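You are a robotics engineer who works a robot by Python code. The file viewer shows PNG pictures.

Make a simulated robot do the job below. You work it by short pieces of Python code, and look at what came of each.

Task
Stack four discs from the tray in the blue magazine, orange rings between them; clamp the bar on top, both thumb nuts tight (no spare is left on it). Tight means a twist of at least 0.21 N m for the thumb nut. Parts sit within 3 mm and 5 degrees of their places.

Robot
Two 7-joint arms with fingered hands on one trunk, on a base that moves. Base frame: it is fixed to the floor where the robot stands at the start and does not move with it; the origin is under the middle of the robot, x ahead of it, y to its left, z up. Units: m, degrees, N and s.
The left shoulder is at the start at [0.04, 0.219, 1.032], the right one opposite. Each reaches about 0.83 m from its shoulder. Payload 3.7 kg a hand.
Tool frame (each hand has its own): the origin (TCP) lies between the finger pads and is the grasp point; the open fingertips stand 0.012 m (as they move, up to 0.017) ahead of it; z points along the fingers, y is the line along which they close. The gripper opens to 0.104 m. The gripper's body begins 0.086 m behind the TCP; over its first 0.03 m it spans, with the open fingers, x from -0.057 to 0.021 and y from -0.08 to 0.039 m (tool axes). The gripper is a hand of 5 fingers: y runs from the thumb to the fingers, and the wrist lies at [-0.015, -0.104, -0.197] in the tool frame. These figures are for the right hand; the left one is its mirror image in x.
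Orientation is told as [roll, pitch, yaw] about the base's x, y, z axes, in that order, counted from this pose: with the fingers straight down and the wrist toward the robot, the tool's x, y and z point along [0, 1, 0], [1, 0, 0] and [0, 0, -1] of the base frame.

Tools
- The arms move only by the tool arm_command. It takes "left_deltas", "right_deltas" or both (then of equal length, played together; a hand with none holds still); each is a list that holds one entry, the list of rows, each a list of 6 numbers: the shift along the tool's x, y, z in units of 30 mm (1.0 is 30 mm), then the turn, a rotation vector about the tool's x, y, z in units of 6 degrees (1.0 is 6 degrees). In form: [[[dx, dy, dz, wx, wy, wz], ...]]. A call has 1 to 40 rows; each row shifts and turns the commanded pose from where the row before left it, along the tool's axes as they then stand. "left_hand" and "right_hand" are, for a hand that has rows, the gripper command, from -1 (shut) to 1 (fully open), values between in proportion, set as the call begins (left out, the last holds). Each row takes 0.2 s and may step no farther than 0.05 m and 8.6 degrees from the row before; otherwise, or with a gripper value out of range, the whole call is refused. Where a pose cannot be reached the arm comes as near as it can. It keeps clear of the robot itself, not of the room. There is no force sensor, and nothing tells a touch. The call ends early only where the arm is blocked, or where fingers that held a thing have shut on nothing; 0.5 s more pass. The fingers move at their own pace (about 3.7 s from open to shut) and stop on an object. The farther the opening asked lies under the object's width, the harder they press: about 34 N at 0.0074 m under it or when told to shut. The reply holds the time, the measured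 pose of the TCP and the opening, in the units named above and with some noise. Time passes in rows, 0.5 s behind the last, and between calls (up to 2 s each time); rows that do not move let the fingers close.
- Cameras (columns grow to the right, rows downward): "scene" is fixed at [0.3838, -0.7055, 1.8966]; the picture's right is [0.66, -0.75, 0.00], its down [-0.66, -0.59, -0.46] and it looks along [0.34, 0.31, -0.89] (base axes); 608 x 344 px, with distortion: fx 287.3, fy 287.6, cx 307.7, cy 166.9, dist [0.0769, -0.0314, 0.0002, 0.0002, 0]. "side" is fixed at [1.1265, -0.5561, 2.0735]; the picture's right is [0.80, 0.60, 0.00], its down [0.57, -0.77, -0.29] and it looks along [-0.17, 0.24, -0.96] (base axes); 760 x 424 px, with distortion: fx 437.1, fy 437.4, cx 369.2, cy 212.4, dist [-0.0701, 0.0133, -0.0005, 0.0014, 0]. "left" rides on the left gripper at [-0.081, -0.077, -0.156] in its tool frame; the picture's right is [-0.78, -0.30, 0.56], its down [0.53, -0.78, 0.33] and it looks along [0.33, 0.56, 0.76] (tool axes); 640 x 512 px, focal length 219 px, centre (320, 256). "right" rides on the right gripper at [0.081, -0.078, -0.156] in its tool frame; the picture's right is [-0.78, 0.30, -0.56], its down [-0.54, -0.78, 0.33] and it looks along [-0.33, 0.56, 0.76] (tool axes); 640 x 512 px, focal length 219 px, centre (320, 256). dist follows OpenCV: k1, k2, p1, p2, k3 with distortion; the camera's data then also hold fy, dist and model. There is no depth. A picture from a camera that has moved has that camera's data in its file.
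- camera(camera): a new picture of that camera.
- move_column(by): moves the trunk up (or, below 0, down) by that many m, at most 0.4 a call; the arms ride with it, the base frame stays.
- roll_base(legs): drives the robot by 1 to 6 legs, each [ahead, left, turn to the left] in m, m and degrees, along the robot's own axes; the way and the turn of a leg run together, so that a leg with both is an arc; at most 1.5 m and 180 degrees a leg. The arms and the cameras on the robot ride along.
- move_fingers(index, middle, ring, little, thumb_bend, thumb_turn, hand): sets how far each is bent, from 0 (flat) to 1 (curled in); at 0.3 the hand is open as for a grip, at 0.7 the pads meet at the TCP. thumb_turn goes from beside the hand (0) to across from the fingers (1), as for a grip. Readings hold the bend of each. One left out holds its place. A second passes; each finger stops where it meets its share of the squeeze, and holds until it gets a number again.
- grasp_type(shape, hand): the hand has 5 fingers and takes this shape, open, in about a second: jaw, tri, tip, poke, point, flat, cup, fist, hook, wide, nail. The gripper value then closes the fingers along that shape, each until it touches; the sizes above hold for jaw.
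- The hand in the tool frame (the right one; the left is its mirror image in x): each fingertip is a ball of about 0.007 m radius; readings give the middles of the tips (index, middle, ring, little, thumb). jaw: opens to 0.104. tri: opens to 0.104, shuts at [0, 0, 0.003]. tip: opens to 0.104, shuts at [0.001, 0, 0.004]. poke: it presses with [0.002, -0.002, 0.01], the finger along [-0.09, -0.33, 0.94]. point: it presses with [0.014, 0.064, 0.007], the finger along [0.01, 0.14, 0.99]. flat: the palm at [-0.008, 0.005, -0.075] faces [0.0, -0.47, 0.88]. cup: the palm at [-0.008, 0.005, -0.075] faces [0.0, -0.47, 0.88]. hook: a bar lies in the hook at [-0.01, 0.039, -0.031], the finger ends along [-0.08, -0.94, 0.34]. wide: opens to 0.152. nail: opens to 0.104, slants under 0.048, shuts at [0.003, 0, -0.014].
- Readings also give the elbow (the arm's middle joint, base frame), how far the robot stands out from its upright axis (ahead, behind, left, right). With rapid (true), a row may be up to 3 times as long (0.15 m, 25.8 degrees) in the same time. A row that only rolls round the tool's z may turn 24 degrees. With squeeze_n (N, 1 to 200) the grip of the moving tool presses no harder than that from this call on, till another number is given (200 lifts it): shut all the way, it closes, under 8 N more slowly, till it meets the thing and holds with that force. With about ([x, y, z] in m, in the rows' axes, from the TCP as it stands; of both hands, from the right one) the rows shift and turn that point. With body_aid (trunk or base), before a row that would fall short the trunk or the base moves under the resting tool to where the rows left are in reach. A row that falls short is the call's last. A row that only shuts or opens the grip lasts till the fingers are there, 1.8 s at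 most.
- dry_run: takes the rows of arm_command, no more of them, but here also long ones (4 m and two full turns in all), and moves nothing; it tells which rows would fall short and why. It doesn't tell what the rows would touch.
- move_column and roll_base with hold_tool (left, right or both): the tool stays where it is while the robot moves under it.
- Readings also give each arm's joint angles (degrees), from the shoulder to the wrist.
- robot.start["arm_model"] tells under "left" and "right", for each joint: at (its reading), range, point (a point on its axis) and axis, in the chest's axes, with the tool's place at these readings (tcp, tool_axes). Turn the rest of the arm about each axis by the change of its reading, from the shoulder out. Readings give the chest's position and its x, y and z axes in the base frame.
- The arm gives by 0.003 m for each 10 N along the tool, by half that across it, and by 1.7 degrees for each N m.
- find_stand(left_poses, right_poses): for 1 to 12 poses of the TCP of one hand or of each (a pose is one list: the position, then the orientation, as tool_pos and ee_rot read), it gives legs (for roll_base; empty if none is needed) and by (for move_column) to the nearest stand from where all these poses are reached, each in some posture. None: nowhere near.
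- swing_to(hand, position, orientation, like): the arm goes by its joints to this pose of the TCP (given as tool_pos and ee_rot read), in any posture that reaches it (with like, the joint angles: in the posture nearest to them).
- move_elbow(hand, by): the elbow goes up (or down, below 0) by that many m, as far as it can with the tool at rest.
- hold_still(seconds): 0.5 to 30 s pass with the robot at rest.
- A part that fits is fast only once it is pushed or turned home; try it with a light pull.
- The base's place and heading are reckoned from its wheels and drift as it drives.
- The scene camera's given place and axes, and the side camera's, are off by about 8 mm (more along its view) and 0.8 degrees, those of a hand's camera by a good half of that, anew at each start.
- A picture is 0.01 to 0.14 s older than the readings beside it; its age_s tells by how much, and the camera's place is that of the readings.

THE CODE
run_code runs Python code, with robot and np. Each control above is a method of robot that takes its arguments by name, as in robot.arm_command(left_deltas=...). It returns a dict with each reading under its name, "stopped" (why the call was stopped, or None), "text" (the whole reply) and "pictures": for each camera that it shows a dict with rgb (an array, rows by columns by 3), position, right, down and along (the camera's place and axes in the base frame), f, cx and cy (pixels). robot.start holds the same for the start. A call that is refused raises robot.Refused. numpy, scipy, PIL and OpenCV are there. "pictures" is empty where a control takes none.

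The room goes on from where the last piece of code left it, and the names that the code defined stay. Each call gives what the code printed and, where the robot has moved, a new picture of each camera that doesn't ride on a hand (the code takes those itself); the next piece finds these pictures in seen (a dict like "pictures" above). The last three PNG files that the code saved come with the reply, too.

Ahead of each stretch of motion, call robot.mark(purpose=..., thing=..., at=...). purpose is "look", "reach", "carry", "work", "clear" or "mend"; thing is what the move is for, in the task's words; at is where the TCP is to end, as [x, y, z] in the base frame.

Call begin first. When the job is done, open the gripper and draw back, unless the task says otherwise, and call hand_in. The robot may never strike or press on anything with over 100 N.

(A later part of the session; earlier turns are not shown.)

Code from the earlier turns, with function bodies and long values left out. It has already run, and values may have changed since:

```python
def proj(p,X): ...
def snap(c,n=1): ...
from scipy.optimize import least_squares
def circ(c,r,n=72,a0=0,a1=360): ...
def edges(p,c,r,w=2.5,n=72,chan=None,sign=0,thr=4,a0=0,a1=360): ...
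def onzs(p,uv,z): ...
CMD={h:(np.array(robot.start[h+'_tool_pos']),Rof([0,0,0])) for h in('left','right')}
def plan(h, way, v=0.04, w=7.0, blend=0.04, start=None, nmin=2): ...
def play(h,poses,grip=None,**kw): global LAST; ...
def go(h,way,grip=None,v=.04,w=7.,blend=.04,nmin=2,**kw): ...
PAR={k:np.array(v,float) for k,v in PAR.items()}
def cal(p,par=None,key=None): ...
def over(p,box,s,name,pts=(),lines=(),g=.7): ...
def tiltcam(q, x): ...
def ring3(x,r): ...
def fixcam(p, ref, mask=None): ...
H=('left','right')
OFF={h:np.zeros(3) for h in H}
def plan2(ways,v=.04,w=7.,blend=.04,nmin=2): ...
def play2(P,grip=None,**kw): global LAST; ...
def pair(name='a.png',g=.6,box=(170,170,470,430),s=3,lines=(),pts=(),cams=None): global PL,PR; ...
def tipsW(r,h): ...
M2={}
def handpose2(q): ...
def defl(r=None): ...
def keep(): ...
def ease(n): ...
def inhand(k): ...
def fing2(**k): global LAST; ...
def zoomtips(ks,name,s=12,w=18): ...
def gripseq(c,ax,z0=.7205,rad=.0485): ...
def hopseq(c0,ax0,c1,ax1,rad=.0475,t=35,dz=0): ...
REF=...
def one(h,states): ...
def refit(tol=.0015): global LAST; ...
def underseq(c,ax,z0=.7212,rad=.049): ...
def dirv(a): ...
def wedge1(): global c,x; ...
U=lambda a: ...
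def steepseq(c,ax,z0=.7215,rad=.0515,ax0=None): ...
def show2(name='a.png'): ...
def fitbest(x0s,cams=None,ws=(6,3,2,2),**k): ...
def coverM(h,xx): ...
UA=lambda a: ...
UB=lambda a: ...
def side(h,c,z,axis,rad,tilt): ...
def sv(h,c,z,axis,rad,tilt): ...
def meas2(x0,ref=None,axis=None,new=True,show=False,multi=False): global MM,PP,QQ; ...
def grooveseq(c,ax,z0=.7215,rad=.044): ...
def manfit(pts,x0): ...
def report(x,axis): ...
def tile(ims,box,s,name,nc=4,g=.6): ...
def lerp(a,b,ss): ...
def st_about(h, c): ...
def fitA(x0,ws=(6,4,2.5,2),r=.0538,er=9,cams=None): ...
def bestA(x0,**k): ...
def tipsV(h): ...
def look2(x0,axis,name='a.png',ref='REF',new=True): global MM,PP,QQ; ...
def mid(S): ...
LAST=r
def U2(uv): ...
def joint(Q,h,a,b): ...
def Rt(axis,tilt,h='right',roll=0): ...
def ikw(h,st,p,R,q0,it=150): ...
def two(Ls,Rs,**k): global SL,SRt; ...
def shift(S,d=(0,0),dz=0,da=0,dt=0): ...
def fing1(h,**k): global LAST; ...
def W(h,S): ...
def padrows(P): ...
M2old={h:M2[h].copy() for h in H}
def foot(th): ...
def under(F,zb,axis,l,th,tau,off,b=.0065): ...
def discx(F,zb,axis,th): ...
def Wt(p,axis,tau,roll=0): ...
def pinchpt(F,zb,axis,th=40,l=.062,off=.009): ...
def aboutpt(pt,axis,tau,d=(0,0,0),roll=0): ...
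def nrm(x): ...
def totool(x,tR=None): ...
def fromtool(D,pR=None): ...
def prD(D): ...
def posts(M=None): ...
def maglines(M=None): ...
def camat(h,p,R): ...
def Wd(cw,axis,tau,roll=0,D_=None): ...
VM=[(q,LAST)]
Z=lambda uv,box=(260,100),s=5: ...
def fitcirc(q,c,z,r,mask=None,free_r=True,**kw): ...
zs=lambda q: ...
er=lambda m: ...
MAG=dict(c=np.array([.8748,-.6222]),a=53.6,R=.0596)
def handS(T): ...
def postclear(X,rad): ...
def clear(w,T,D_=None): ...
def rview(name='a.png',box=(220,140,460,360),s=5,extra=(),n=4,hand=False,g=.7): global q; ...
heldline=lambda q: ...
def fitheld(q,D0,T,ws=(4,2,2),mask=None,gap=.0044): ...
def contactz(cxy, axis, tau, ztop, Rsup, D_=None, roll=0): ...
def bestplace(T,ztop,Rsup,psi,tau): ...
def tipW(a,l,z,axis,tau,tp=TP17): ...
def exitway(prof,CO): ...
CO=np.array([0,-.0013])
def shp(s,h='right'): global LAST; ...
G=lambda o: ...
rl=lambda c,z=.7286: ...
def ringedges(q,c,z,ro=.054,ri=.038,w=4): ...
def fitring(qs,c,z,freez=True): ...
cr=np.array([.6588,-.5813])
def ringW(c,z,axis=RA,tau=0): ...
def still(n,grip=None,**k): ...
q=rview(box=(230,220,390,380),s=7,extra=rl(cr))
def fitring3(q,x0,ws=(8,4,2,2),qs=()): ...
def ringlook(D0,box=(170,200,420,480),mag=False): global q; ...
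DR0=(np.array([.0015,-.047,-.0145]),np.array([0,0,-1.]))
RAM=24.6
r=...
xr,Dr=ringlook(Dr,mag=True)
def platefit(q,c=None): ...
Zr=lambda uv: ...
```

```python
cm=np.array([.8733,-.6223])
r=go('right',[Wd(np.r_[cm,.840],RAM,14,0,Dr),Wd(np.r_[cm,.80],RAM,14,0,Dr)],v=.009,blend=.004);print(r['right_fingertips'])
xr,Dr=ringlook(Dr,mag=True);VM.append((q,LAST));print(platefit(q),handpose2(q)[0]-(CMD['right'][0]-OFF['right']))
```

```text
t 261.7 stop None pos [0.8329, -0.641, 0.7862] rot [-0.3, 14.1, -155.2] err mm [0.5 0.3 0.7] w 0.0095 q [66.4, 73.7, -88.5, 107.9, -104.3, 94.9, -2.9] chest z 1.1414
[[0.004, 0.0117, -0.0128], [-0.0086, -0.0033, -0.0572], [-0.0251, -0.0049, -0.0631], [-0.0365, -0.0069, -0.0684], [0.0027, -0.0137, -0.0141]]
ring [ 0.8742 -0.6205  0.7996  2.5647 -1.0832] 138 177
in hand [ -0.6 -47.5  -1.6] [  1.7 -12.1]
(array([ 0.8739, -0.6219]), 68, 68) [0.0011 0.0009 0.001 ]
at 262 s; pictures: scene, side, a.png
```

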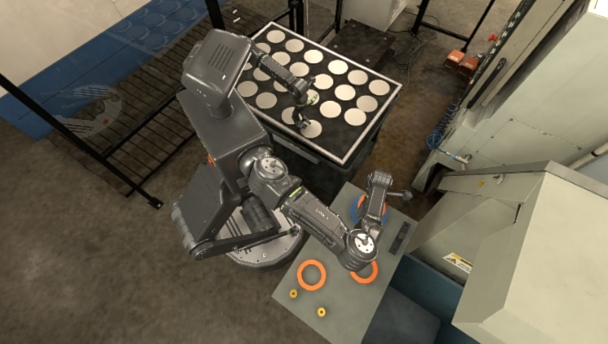

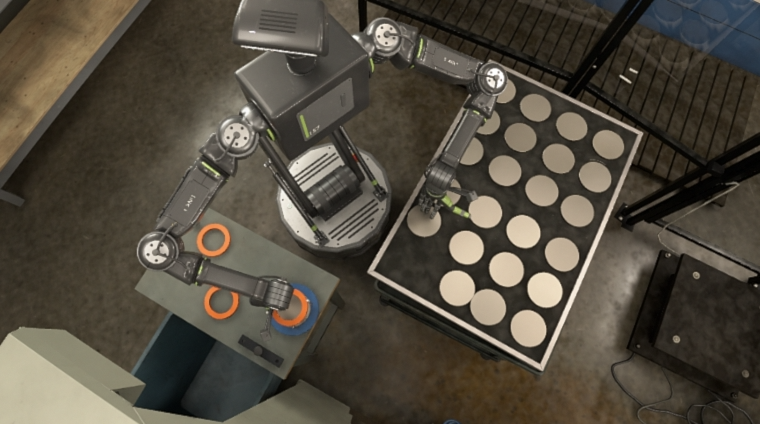

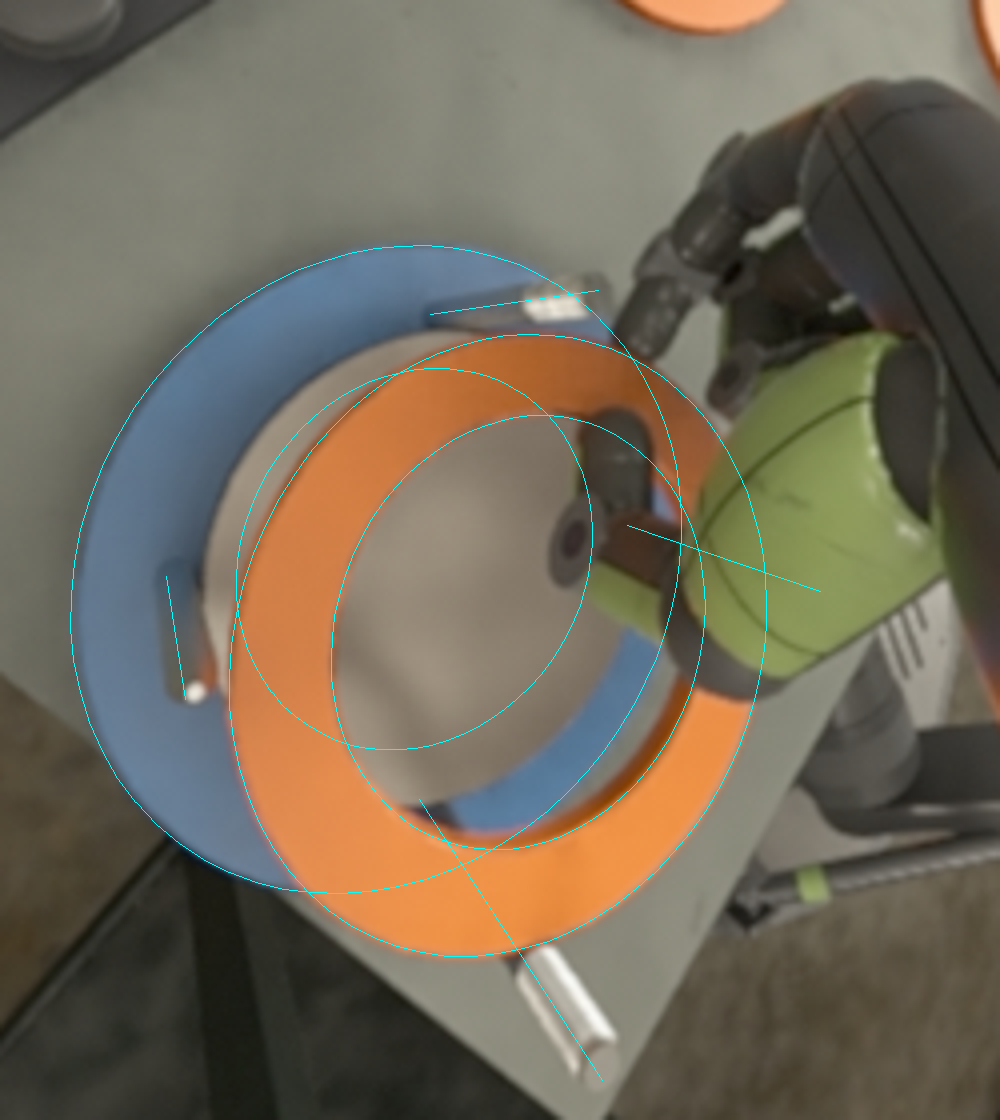

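```python
cm=np.array([.8729,-.6226])
r=go('right',[Wd(np.r_[cm,.7528],RAM,12.5,0,Dr)],v=.011);print(r['right_fingertips'])
xr,Dr=ringlook(Dr,mag=True);VM.append((q,LAST));print(platefit(q),handpose2(q)[0]-(CMD['right'][0]-OFF['right']))
```

```text
t 263.4 stop None pos [0.8336, -0.642, 0.7416] rot [0.0, 12.6, -155.1] err mm [1.8 0.6 0.7] w 0.0095 q [62.0, 69.8, -90.6, 102.8, -107.5, 90.7, -2.5] chest z 1.1414
[[0.0041, 0.0109, -0.0137], [-0.0086, -0.0033, -0.0572], [-0.0251, -0.0049, -0.0631], [-0.0365, -0.0069, -0.0684], [0.0027, -0.0137, -0.0141]]
ring [ 0.8743 -0.6233  0.7535  1.478  -0.4217] 146 187
in hand [ -0.4 -47.3  -2.1] [  1.2 -11.7]
(array([ 0.8748, -0.6233]), 68, 68) [ 0.0017 -0.0006  0.0002]
at 263 s; pictures: scene, side, a.png
```

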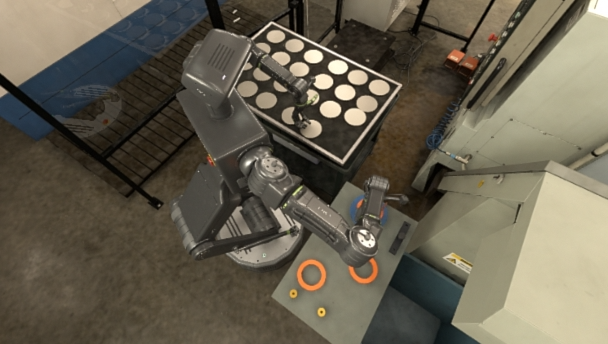

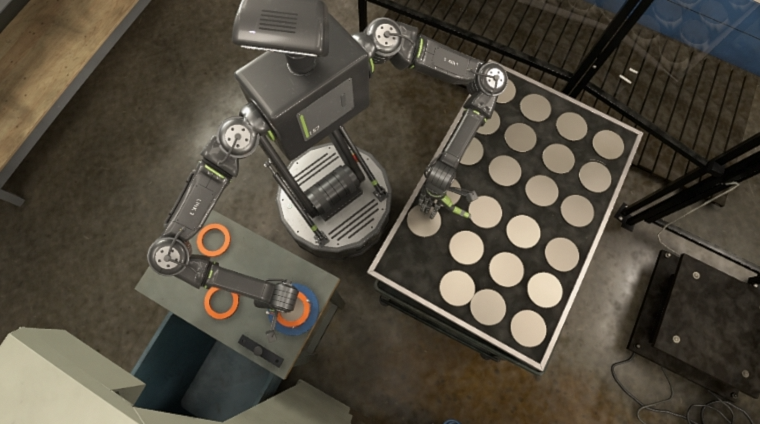

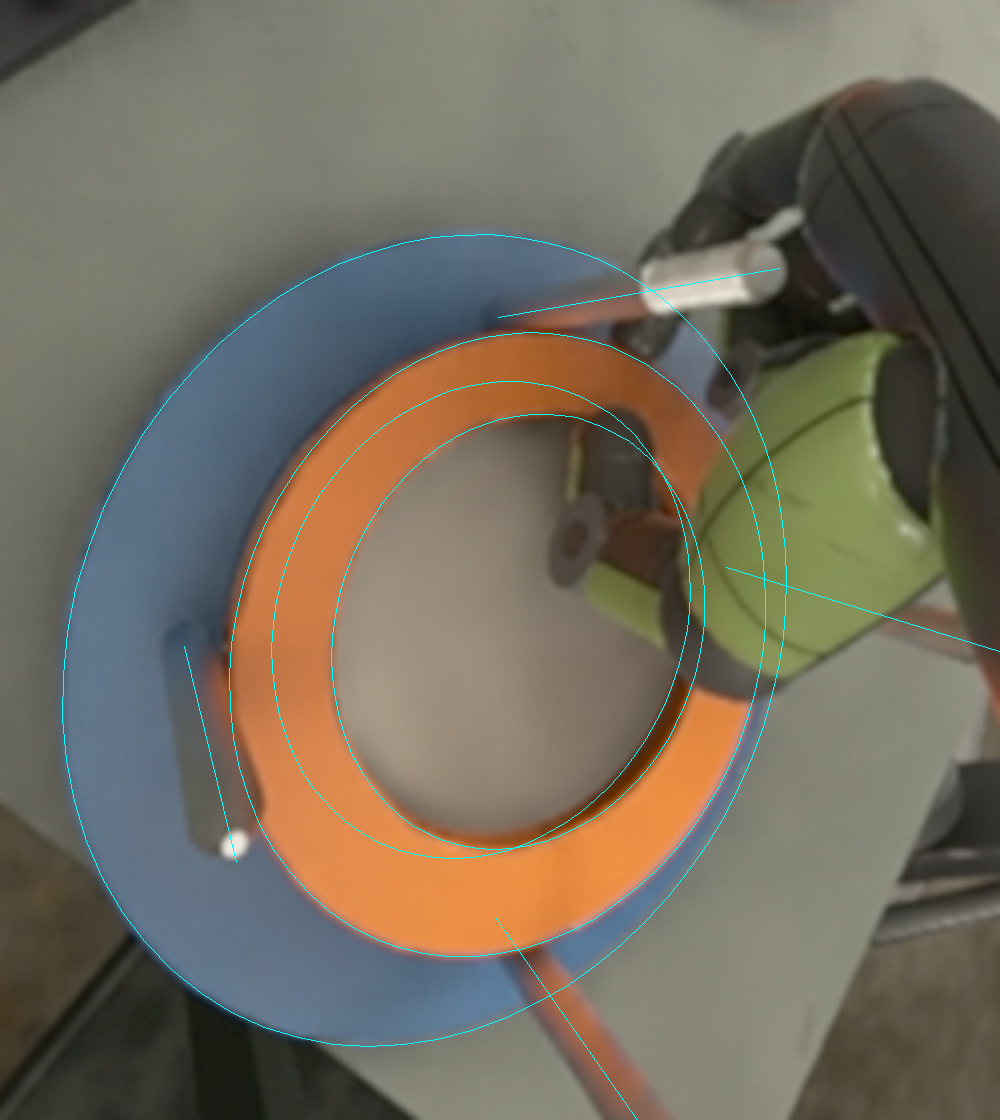

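```python
p0=CMD['right'][0]-OFF['right']
wup=Wt(p0+[0,0,.105],RAM,13)
robot.mark(purpose='clear',thing='orange ring',at=list(wup[:3]))
P1=plan('right',[wup],v=.022)
r=play('right',[CMD['right']]*3+P1,grip=G(.028),squeeze_n=200);print(r['right_fingertips'])
q=rview(box=(170,200,420,480),s=4,extra=rl(MAG['c'],.7525));VM.append((q,LAST));print(platefit(q),fitring([q],MAG['c'],.7525,False))
print(LAST['left_fingertips'])
ql=snap('left',3);ql=fixcam(ql,REF,M2['left']);sdq=cal(snap('side',4))
print(fitcirc(ql,[1.03,-.1514],.7243,.054,M2['left'],sign=-1),fitcirc(sdq,[1.03,-.1514],.7243,.054,None,sign=-1))
C0=np.array([.980,-.394]);rim=lambda C0=C0,a=7:[np.array([np.r_[C0+o*(dirv(a)+dirv(a+90))+.3*dirv(a),.722],np.r_[C0+o*(dirv(a)+dirv(a+90)),.722],np.r_[C0+o*(dirv(a)+dirv(a+90))+.3*dirv(a+90),.722]]) for o in(0,.017)]
over(ql,(240,200,640,500),3,'b.png',(),rim()+[circ([1.03,-.1514,.7243],.054,73,0,359.9)],.6)
```

```text
t 266.5 stop None pos [0.8317, -0.6421, 0.8474] rot [-0.2, 13.2, -155.3] err mm [-0.1  0.5  1.5] w 0.0281 q [71.0, 76.0, -82.9, 111.4, -99.7, 104.9, -3.5] chest z 1.1414
[[0.0022, 0.0217, -0.0123], [-0.0081, -0.0033, -0.048], [-0.0254, -0.0073, -0.056], [-0.0348, -0.008, -0.0629], [0.002, -0.0214, -0.0154]]
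(array([ 0.8749, -0.623 ]), 106, 106) (array([ 0.8737, -0.6223,  0.7525,  0.0545,  0.0382]), 276, 285)
[[-0.0085, 0.0195, 0.0047], [0.0127, 0.0277, 0.0019], [0.0268, 0.0258, 0.0012], [0.0426, 0.0277, -0.0133], [-0.1046, -0.0167, -0.0759]]
(array([ 1.0293, -0.151 ]), np.float64(0.05411044525771747), 51, 51) (array([ 1.0294, -0.1513]), np.float64(0.05461240216688404), 99, 117)
at 267 s; pictures: scene, side, a.png, b.png
```

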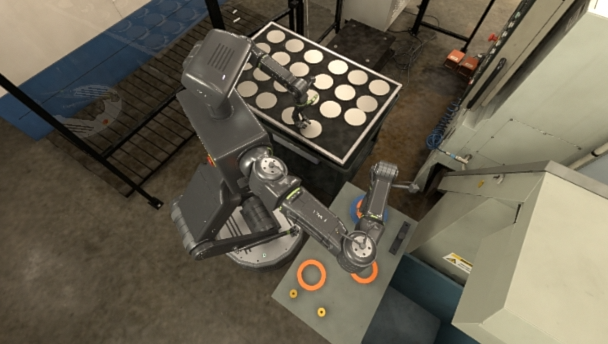

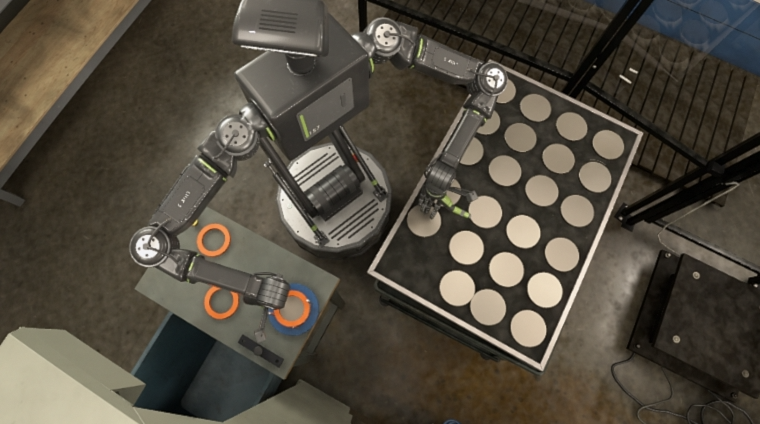

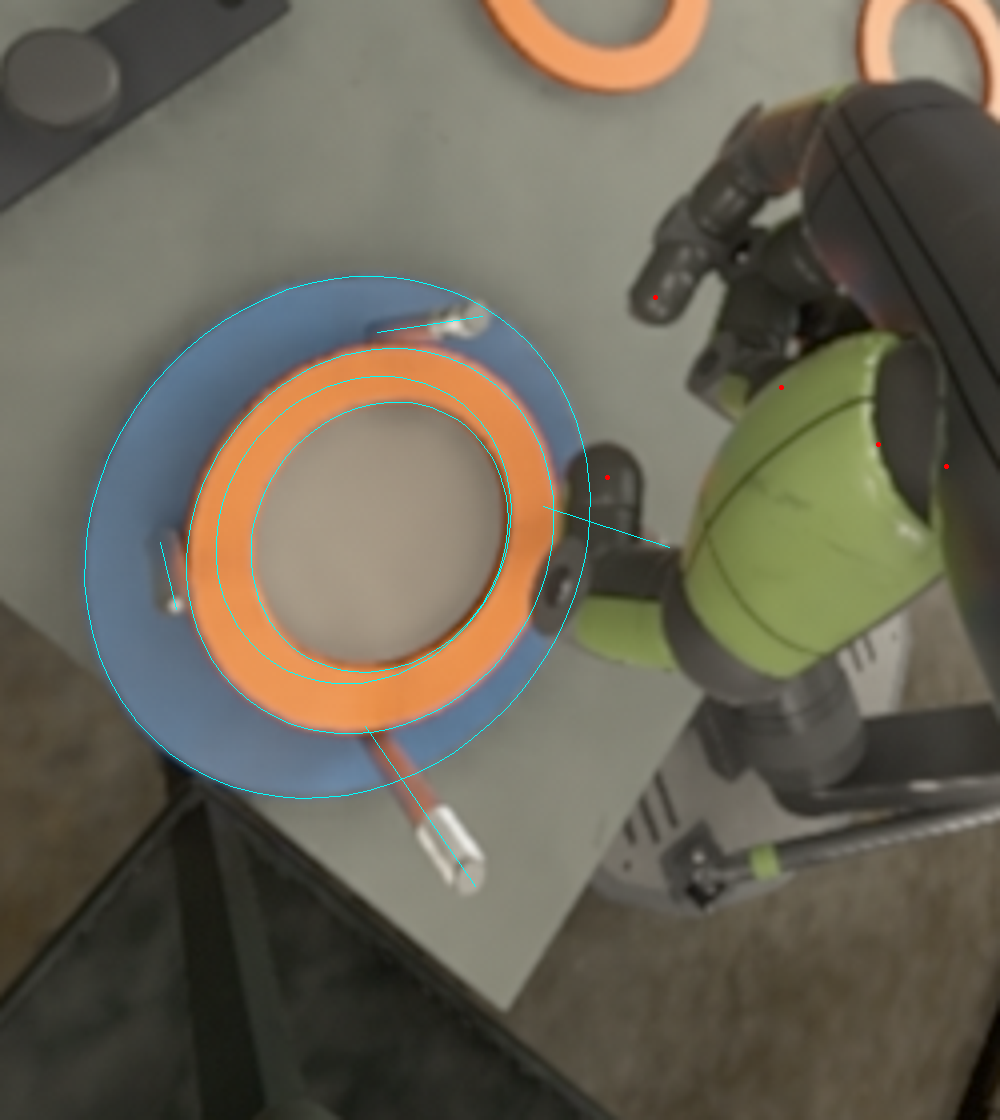

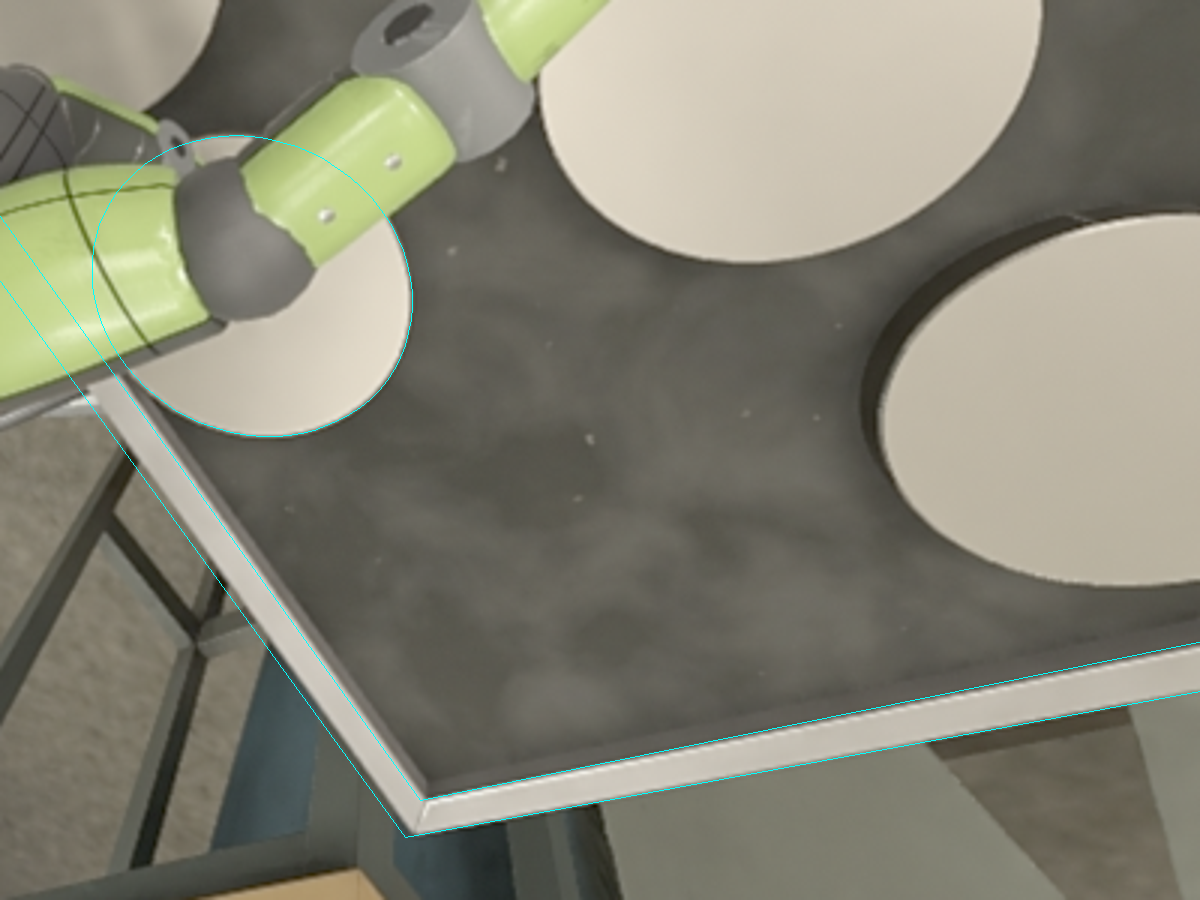

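```python
c=np.array([1.0294,-.1512]);n97=dirv(97);t7=dirv(7);C0=np.array([.9812,-.3937])
def trayc(t,n):return C0+t*t7+n*n97
print((c-C0)@t7,(c-C0)@n97)
SQ=trayc(.078,.103);AX=100;u=dirv(AX);lat=dirv(AX+90);print(SQ)
SL1=(*(c+.070*dirv(46)),.729,52,0,35);SR1=(*(SQ-.078*u),.745,AX,0,35)
robot.mark(purpose='reach',thing='disc',at=list(W('right',SR1)[:3]))
r=shp('jaw')
P=plan2({'left':[W('left',(1.035,-.118,.748,92,0,41)),W('left',(*(c+.070*dirv(46)),.748,55,0,36)),W('left',SL1)],'right':[Wt([.92,-.52,.885],50,22),W('right',(*(SQ-.085*u),.80,90,0,33)),W('right',SR1)]},v=.035,w=7,blend=.05,nmin=14)
r=play2(P,grip={'right':-.346});SL=SL1;SRt=SR1;ST=(*c,.727,AX,0,38)
r=fing1('left',index=.565,middle=.565)
for i in range(3):snap('left',1)
M2['right']=M2old['right'].copy()
pair('a.png',g=.5,box=(100,100,580,500),s=2,lines=rim(C0)+[circ([*c,.7243],.054,73,0,359.9)],pts=[tipsW(LAST,h) for h in H]);print(LAST['right_fingertips'])
```

```text
0.07739404028486012 0.23481833942089247
[ 1.0461 -0.282 ]
267.4 None [[0.0058, 0.0539, 0.0036], [-0.0106, 0.0523, 0.0038], [-0.027, 0.0515, 0.0024], [-0.0431, 0.0467, -0.0144], [0.0007, -0.0585, 0.0021]] 0.0931
t 272.0 stop None chest z 1.14 base [0.604, -0.1509, -14.6]
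  left [ 1.0694 -0.1152  0.7448] [0.1, 35.2, 52.2] err [-0.2  3.   0.3] q [  70.   41.  -95.   97. -109.   75.  -54.] tips [-0.0085  0.0195  0.0047] [0.0137 0.0316 0.0005] w [ 1.0842 -0.11    0.7297  1.0742 -0.0866  0.7262]
  right [ 1.0601 -0.3405  0.764 ] [-0.4, 35.0, -80.1] err [0.5 1.  2. ] q [  69.   25.  -87.   82. -110.   83.  -56.] tips [0.0062 0.0238 0.0041] [-0.0105  0.0241  0.004 ] w [ 1.0691 -0.3563  0.747   1.0527 -0.3595  0.747 ]
272.9 None left [0.56, 0.56, 0.56, 0.56, 0.36, 0.1] [[-0.0055, 0.0249, 0.0042], [0.0105, 0.0261, 0.0042], [0.0268, 0.0258, 0.0012], [0.0426, 0.0277, -0.0133], [-0.1046, -0.0167, -0.0759]]
[[0.0062, 0.0238, 0.0041], [-0.0105, 0.0241, 0.004], [-0.0271, 0.0247, -0.0008], [-0.0427, 0.0268, -0.0124], [0.0001, -0.0254, 0.0034]]
at 273 s; pictures: scene, side, a.png
```

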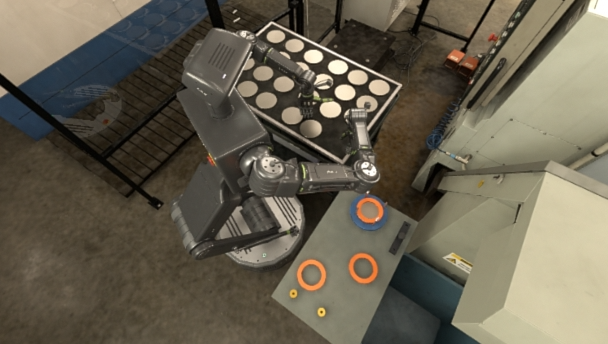

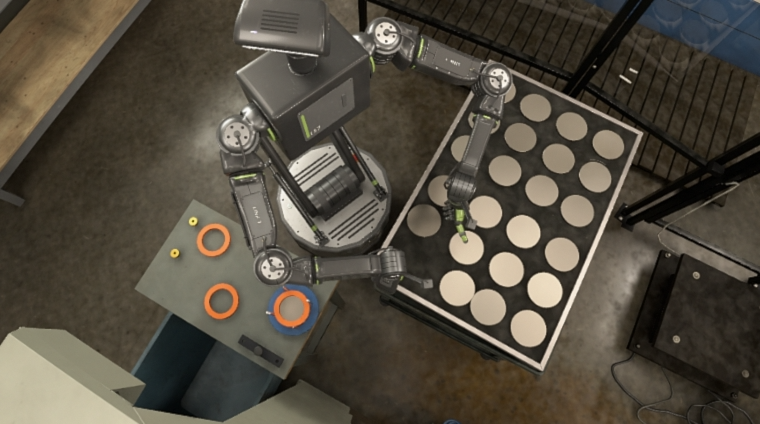

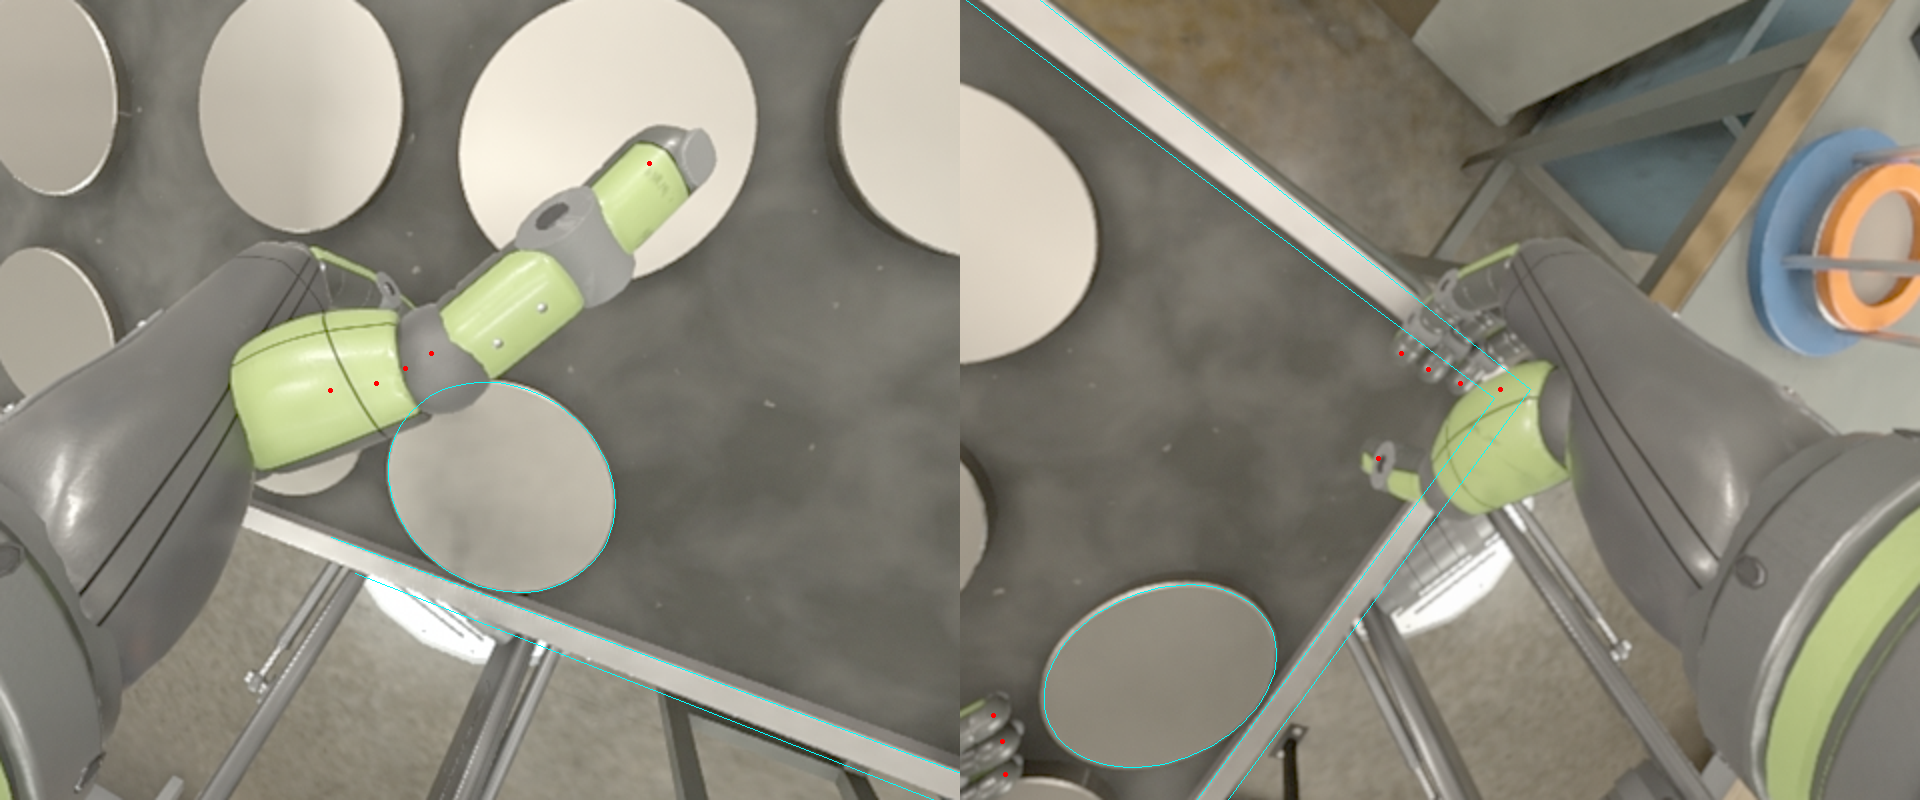

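```python
qr2=fixcam(snap('right',4),REF,M2['right']);scq=cal(snap('scene',6));sdq=cal(snap('side',6))
over(qr2,(0,20,360,290),4,'a.png',(),(),.55)
over(scq,(320,110,420,190),9,'b.png',(),(),.5);over(sdq,(360,250,560,380),6,'c.png',(),(),.5);print(qr2['position'],(qr2['position'][:2]-C0)@n97)
```

```text
[ 1.1496 -0.3534  0.9373] 0.01945256588052352
at 273 s; pictures: a.png, b.png, c.png
```

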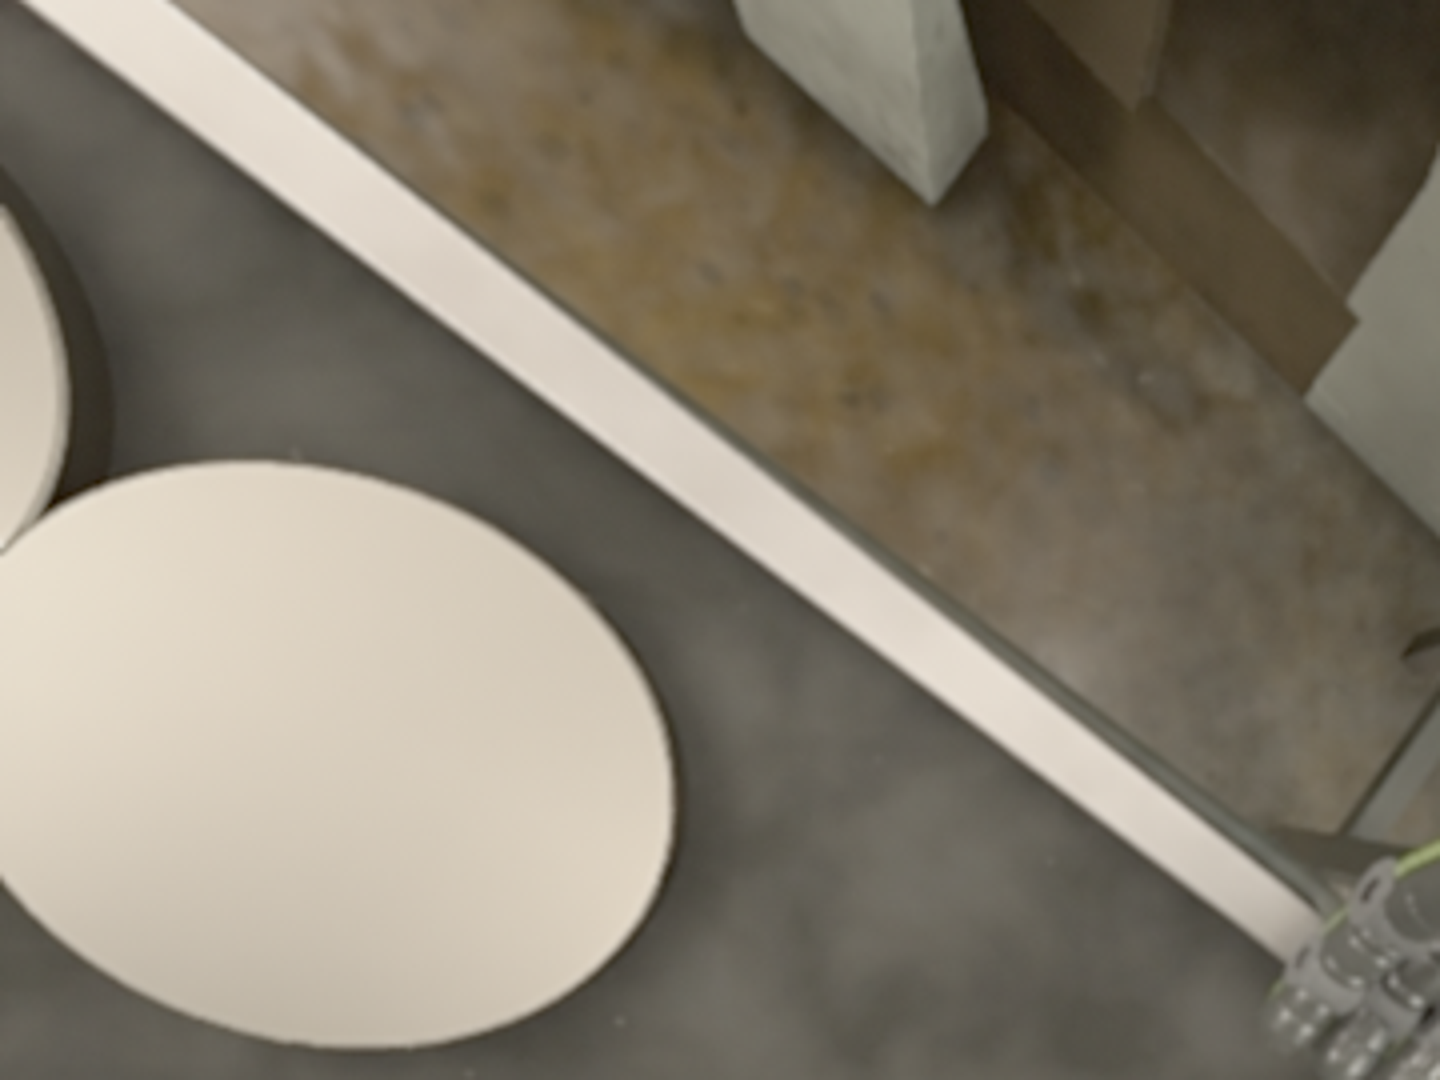

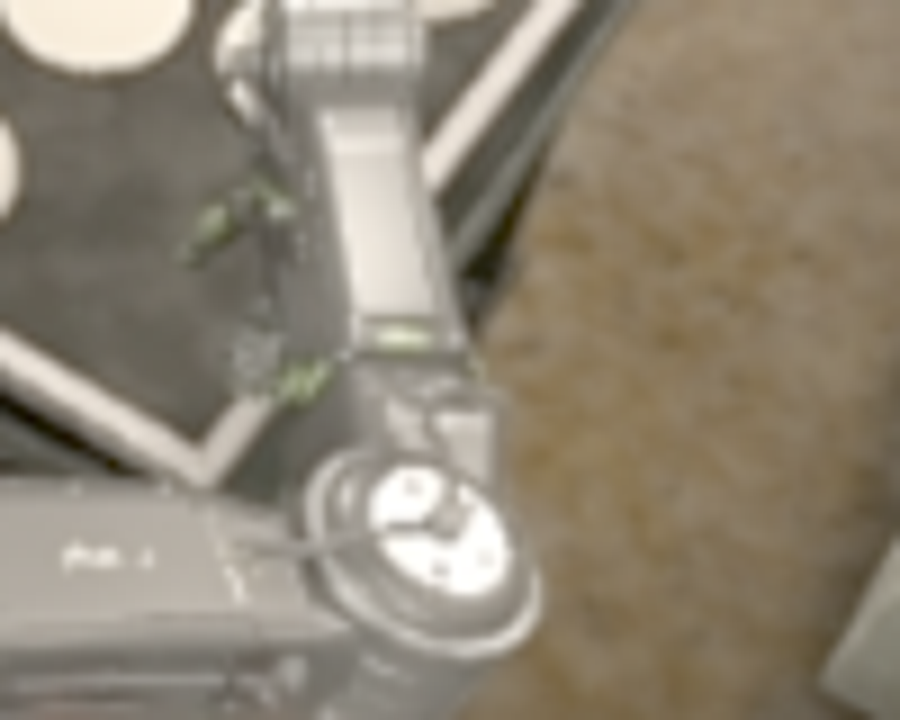

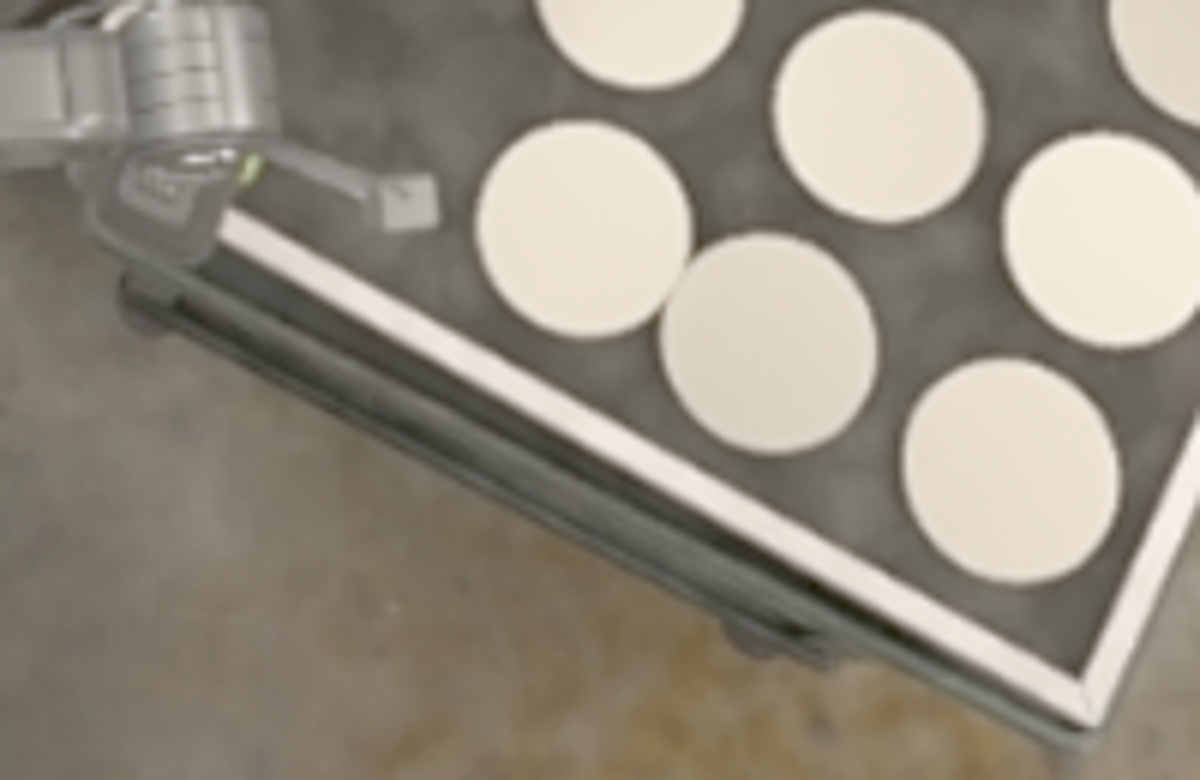

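```python
X=onzs(qr2,Z([(1200,895),(1230,840),(800,590),(830,525)],(0,20),4),.722)[:,:2];print('rim n',(X-C0)@n97,'t',(X-C0)@t7)
from scipy.interpolate import PchipInterpolator
def pushseq(K,n,z=.7228,tau=35):
    # K rows: disc centre x,y, bearing of the fingers, hand axis
    K=np.array(K,float);T=K[:,:2]+.0595*np.array([dirv(b) for b in K[:,2]]);s=np.r_[0,np.cumsum(np.maximum(np.linalg.norm(np.diff(T,axis=0),axis=1),np.abs(np.diff(K[:,3]))*.002))];f=PchipInterpolator(s/s[-1],K)
    k=np.arange(n);pr=np.minimum(1,np.minimum((k+1)/3,(n-k-.4)/4));return [(*(a[:2]+.0595*dirv(a[2])),z,a[3],0,tau) for a in f(np.cumsum(pr)/pr.sum())]
K=[(*trayc(t*1e-3,n*1e-3),b,a) for t,n,b,a in[(77.4,234.8,47,52),(72,227,52,55),(71.5,213,65,66),(71.5,195,82,82),(72,170,97,97),(74,140,103,103),(77,115,102,102),(78,104,100,100)]]
Ls=[(*(c+.067*dirv(46)),.725,52,0,35),(*(c+.0625*dirv(46.5)),.723,52,0,35)]+pushseq(K,17)
Rs=lerp(SRt,(*(SQ-.075*u),.732,AX,0,35),ease(len(Ls)))
robot.mark(purpose='carry',thing='disc',at=list(W('left',Ls[-1])[:3]))
r=two(Ls,Rs);ST=(*SQ,.727,AX,0,35);defl();print(LAST['left_fingertips'])
x=look2(np.r_[SQ,.7243,0,0],AX);print((x[:2]-C0)@t7,(x[:2]-C0)@n97)
```

```text
rim n [ 0.0149 -0.0006  0.015   0.0004] t [0.1207 0.1231 0.2285 0.2315]
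t 277.2 stop None chest z 1.1414 base [0.604, -0.1509, -14.6]
  left [ 1.0396 -0.2369  0.7391] [0.4, 34.6, 100.5] err [-2.4  4.1  0.8] q [  65.   21.  -91.   92. -113.   84.    7.] tips [-0.0081  0.0233  0.0052] [ 0.0128  0.0125 -0.0013] w [ 1.0446 -0.2195  0.7215  1.025  -0.2283  0.7331]
  right [ 1.0584 -0.3389  0.7504] [-0.4, 35.0, -80.1] err [-0.6 -0.3  1.4] q [  68.   24.  -88.   81. -110.   81.  -56.] tips [0.0062 0.0238 0.0041] [-0.0105  0.0241  0.004 ] w [ 1.0674 -0.3547  0.7334  1.051  -0.3579  0.7334]
  give left [ 1.7 -0.5 -0.5] [ 0.26 -0.59  0.38] bend [0.57, 0.68, 0.57]
  give right [ 0.1 -0.6  2.2] [ 0.1  -0.15 -0.25] bend [0.57, 0.57, 0.57]
[[-0.0081, 0.0233, 0.0052], [0.0128, 0.0125, -0.0013], [0.0276, 0.025, -0.0011], [0.0426, 0.0277, -0.0133], [-0.1046, -0.0167, -0.0759]]
disc (array([ 1.0504, -0.2784,  0.7254, -1.0013,  2.9826]), 155, 228)
tilt along/lat [0.5 3.1]
  left tip z [0.7221 0.7337 0.7265 0.7351 0.8109] r [ 60.2  56.4  70.8  86.  122.9] lat [ -7.   14.4  28.9  44.3 -99.1] z rel top [-2.5  8.   0.1  7.9 91.6]
  right tip z [0.7311 0.7311 0.7348 0.7431 0.7601] r [75.1 76.3 83.7 98.  35.6] lat [-4.6 12.1 28.8 44.8  3. ] z rel top [ 5.3  4.4  7.2 14.6 34.3]
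0.08276685041038967 0.10597859760951214
at 277 s; pictures: scene, side, a.png
```

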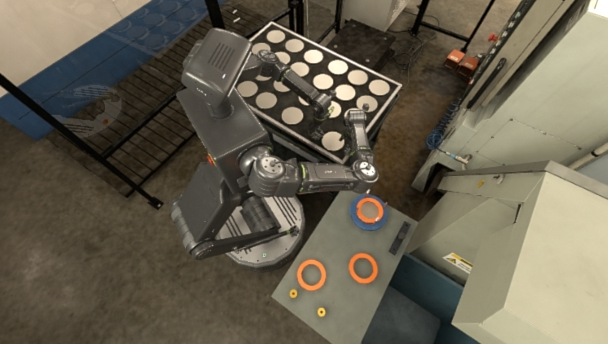

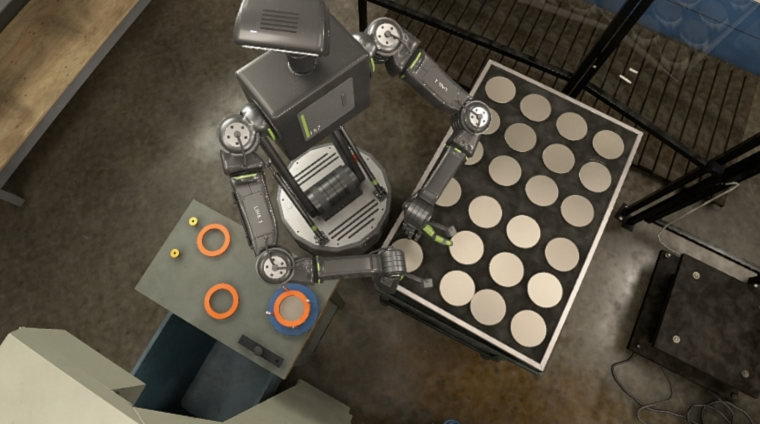

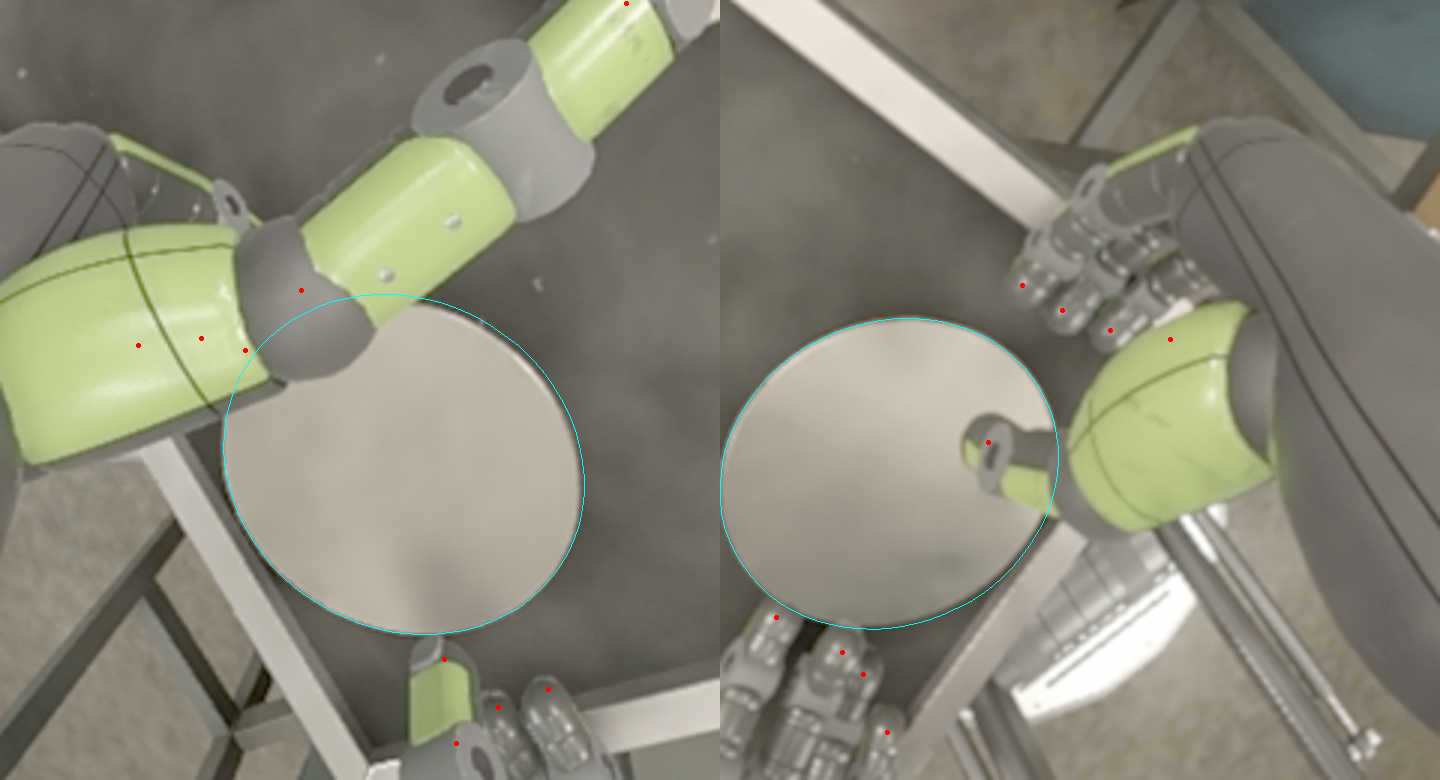

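```python
sdq=cal(snap('side',4))
for nm,q_,m in[('L',QQ['left'],MM['left']),('Lraw',cal(PP['left']),MM['left']),('R',QQ['right'],MM['right']),('Rraw',cal(PP['right']),MM['right']),('side',sdq,None)]:
    print(nm,fitcirc(q_,x[:2],.7243,.054,m,sign=-1))
for h in H:print(h,handpose2(QQ[h])[0]-CMD[h][0],handpose2(cal(PP[h]))[0]-CMD[h][0])
for n_ in('d4','d5','d7','d11'):print(n_,np.round((fitcirc(sdq,PAR[n_],.7243,.054,None,sign=-1)[0]-PAR[n_])*1e3,1))
```

```text
L (array([ 1.048 , -0.2792]), np.float64(0.05473110856943056), 79, 79)
Lraw (array([ 1.0486, -0.2793]), np.float64(0.05402798254740473), 79, 79)
R (array([ 1.0501, -0.2784]), np.float64(0.054133732856333654), 86, 87)
Rraw (array([ 1.0488, -0.2792]), np.float64(0.054881032552161875), 86, 87)
side (array([ 1.0485, -0.2799]), np.float64(0.05465046645569266), 69, 108)
left [-0.0002  0.0054  0.0014] [-0.0006  0.0044 -0.0008]
right [ 0.0002  0.003  -0.0008] [0.0002 0.0012 0.0019]
d4 [0.4 0.1]
d5 [-0.6 -0.3]
d7 [-0.1 -0.1]
d11 [-0.1  0. ]
at 277 s; pictures: none, as the robot has not moved
```

```python
c=np.array([1.0486,-.2793]);LO=.0025
robot.mark(purpose='reach',thing='disc',at=list(W('right',(*(c-.06*u),.721,AX,0,35))[:3]))
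r=two(lerp(SL,(*(c+(.067-LO)*u),.7265,AX,0,34),[.5,1]),lerp(SRt,(*(c-.067*u),.7265,AX,0,34),[.5,1]))
r=fing1('left',index=.565,middle=.565,ring=.565)
if np.abs(np.array(r['left_fingertips'])[:2,1]-.025).max()>.002:r=fing1('left',index=.565,middle=.565)
def squeezehop(c,AX,rad=.046,over_=.016):
    u=dirv(AX);d=((c-C0)@n97-(.054-over_))/(u@n97)
    G_=[(.064,.723,33.5),(.062,.7205,33),(.059,.7195,33),(.055,.7195,33.6),((rad+.055)/2,.7199,34.2),(rad,.7202,34.7)]
    Ls=[(*(c+(r_-LO)*u),z+.0012,AX,0,t) for r_,z,t in G_];Rs=[(*(c-r_*u),z,AX,0,t) for r_,z,t in G_]
    for zr,zl,s_ in zip([.725,.732,.7355,.7355,.7355,.7345,.733],[.7225,.7235,.724,.724,.724,.7235,.723],[0,.06,.27,.57,.84,.97,1]):
        cc=c-s_*d*u;Ls.append((*(cc+(rad-LO)*u),zl,AX,0,35));Rs.append((*(cc-rad*u),zr,AX,0,35))
    for rl_,rr,zr in[(.052,.053,.732),(.058,.061,.731),(.060,.066,.729)]:
        Ls.append((*(cc+(rl_-LO)*u),.723,AX,0,35));Rs.append((*(cc-rr*u),zr,AX,0,35))
    return Ls,Rs,cc
assert np.abs(np.array(r['left_fingertips'])[:2,1]-.025).max()<.0025
Ls,Rs,c2=squeezehop(c,AX)
robot.mark(purpose='work',thing='disc',at=list(W('right',Rs[-1])[:3]))
r=two(Ls,Rs);defl();print(LAST['left_fingertips'],LAST['right_fingertips'])
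for i in range(3):snap('left',1)
x=look2(discx(c2+.054*u,.7145,AX,5.6),AX,ref=None);print((x[:2]-C0)@t7,(x[:2]-C0)@n97,discx(c2+.054*u,.7145,AX,5.6))
```

```text
t 278.3 stop None chest z 1.1414 base [0.604, -0.1509, -14.6]
  left [ 1.0426 -0.2333  0.7422] [0.2, 34.3, 100.3] err [-1.2  1.4  0.5] q [  66.   22.  -90.   92. -113.   84.    7.] tips [-0.007   0.0261  0.0051] [ 0.0128  0.0125 -0.0013] w [ 1.0461 -0.2137  0.7233  1.028  -0.2247  0.7363]
  right [ 1.0586 -0.3271  0.744 ] [-0.3, 34.1, -80.1] err [-1.5  0.7  0.8] q [  68.   22.  -89.   80. -112.   81.  -55.] tips [0.0062 0.0238 0.0041] [-0.0105  0.0241  0.004 ] w [ 1.0677 -0.3432  0.7272  1.0513 -0.3464  0.7272]
279.6 None left [0.56, 0.56, 0.56, 0.56, 0.36, 0.1] [[-0.0068, 0.0252, 0.0044], [0.0106, 0.0249, 0.004], [0.0268, 0.0258, 0.0002], [0.0426, 0.0277, -0.0133], [-0.1046, -0.0167, -0.0759]]
t 284.0 stop None chest z 1.1412 base [0.604, -0.1509, -14.6]
  left [ 1.0561 -0.305   0.7397] [0.2, 34.9, 100.1] err [-0.6  2.7  1.2] q [  66.    9.  -90.   76. -112.   83.    4.] tips [-0.0068  0.0252  0.0044] [0.0064 0.0248 0.0046] w [ 1.0596 -0.286   0.7217  1.0467 -0.2887  0.7218]
  right [ 1.0716 -0.3944  0.7467] [-0.2, 35.0, -80.2] err [-0.1 -0.9  0.7] q [  68.   28.  -87.   76. -109.   79.  -65.] tips [0.0062 0.0238 0.0041] [-0.011   0.025   0.0043] w [ 1.0806 -0.4102  0.7297  1.0638 -0.414   0.7289]
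  give left [ 0.3 -1.5  0.2] [ 0.13 -0.18  0.  ] bend [0.57, 0.56, 0.56]
  give right [-0.2 -0.7  1.8] [-0.    0.06 -0.4 ] bend [0.57, 0.56, 0.57]
[[-0.0068, 0.0252, 0.0044], [0.0064, 0.0248, 0.0046], [0.0268, 0.0258, 0.0002], [0.0426, 0.0277, -0.0133], [-0.1046, -0.0167, -0.0759]] [[0.0062, 0.0238, 0.0041], [-0.011, 0.025, 0.0043], [-0.0271, 0.0247, -0.0008], [-0.0427, 0.0268, -0.0124], [0.0001, -0.0254, 0.0034]]
disc (array([ 1.0604, -0.349 ,  0.7295, -4.4774,  0.3284]), 177, 211)
tilt along/lat [4.4 1.1]
  left tip z [0.719  0.7191 0.7222 0.7322 0.8086] r [ 62.2  60.8  67.7  81.9 126.1] lat [ -11.3    1.9   22.4   38.4 -107.5] z rel top [-5.7 -5.9 -3.   7.4 86.4]
  right tip z [0.729  0.7282 0.7326 0.7409 0.7579] r [63.2 63.8 70.5 85.1 25.2] lat [-9.4  7.7 23.9 39.6 -2.8] z rel top [-5.1 -6.3 -2.4  4.9 26.7]
0.08405958049204543 0.03468190914465806 [ 1.0601 -0.3445  0.7294 -5.5149 -0.9724]
at 284 s; pictures: scene, side, a.png
```

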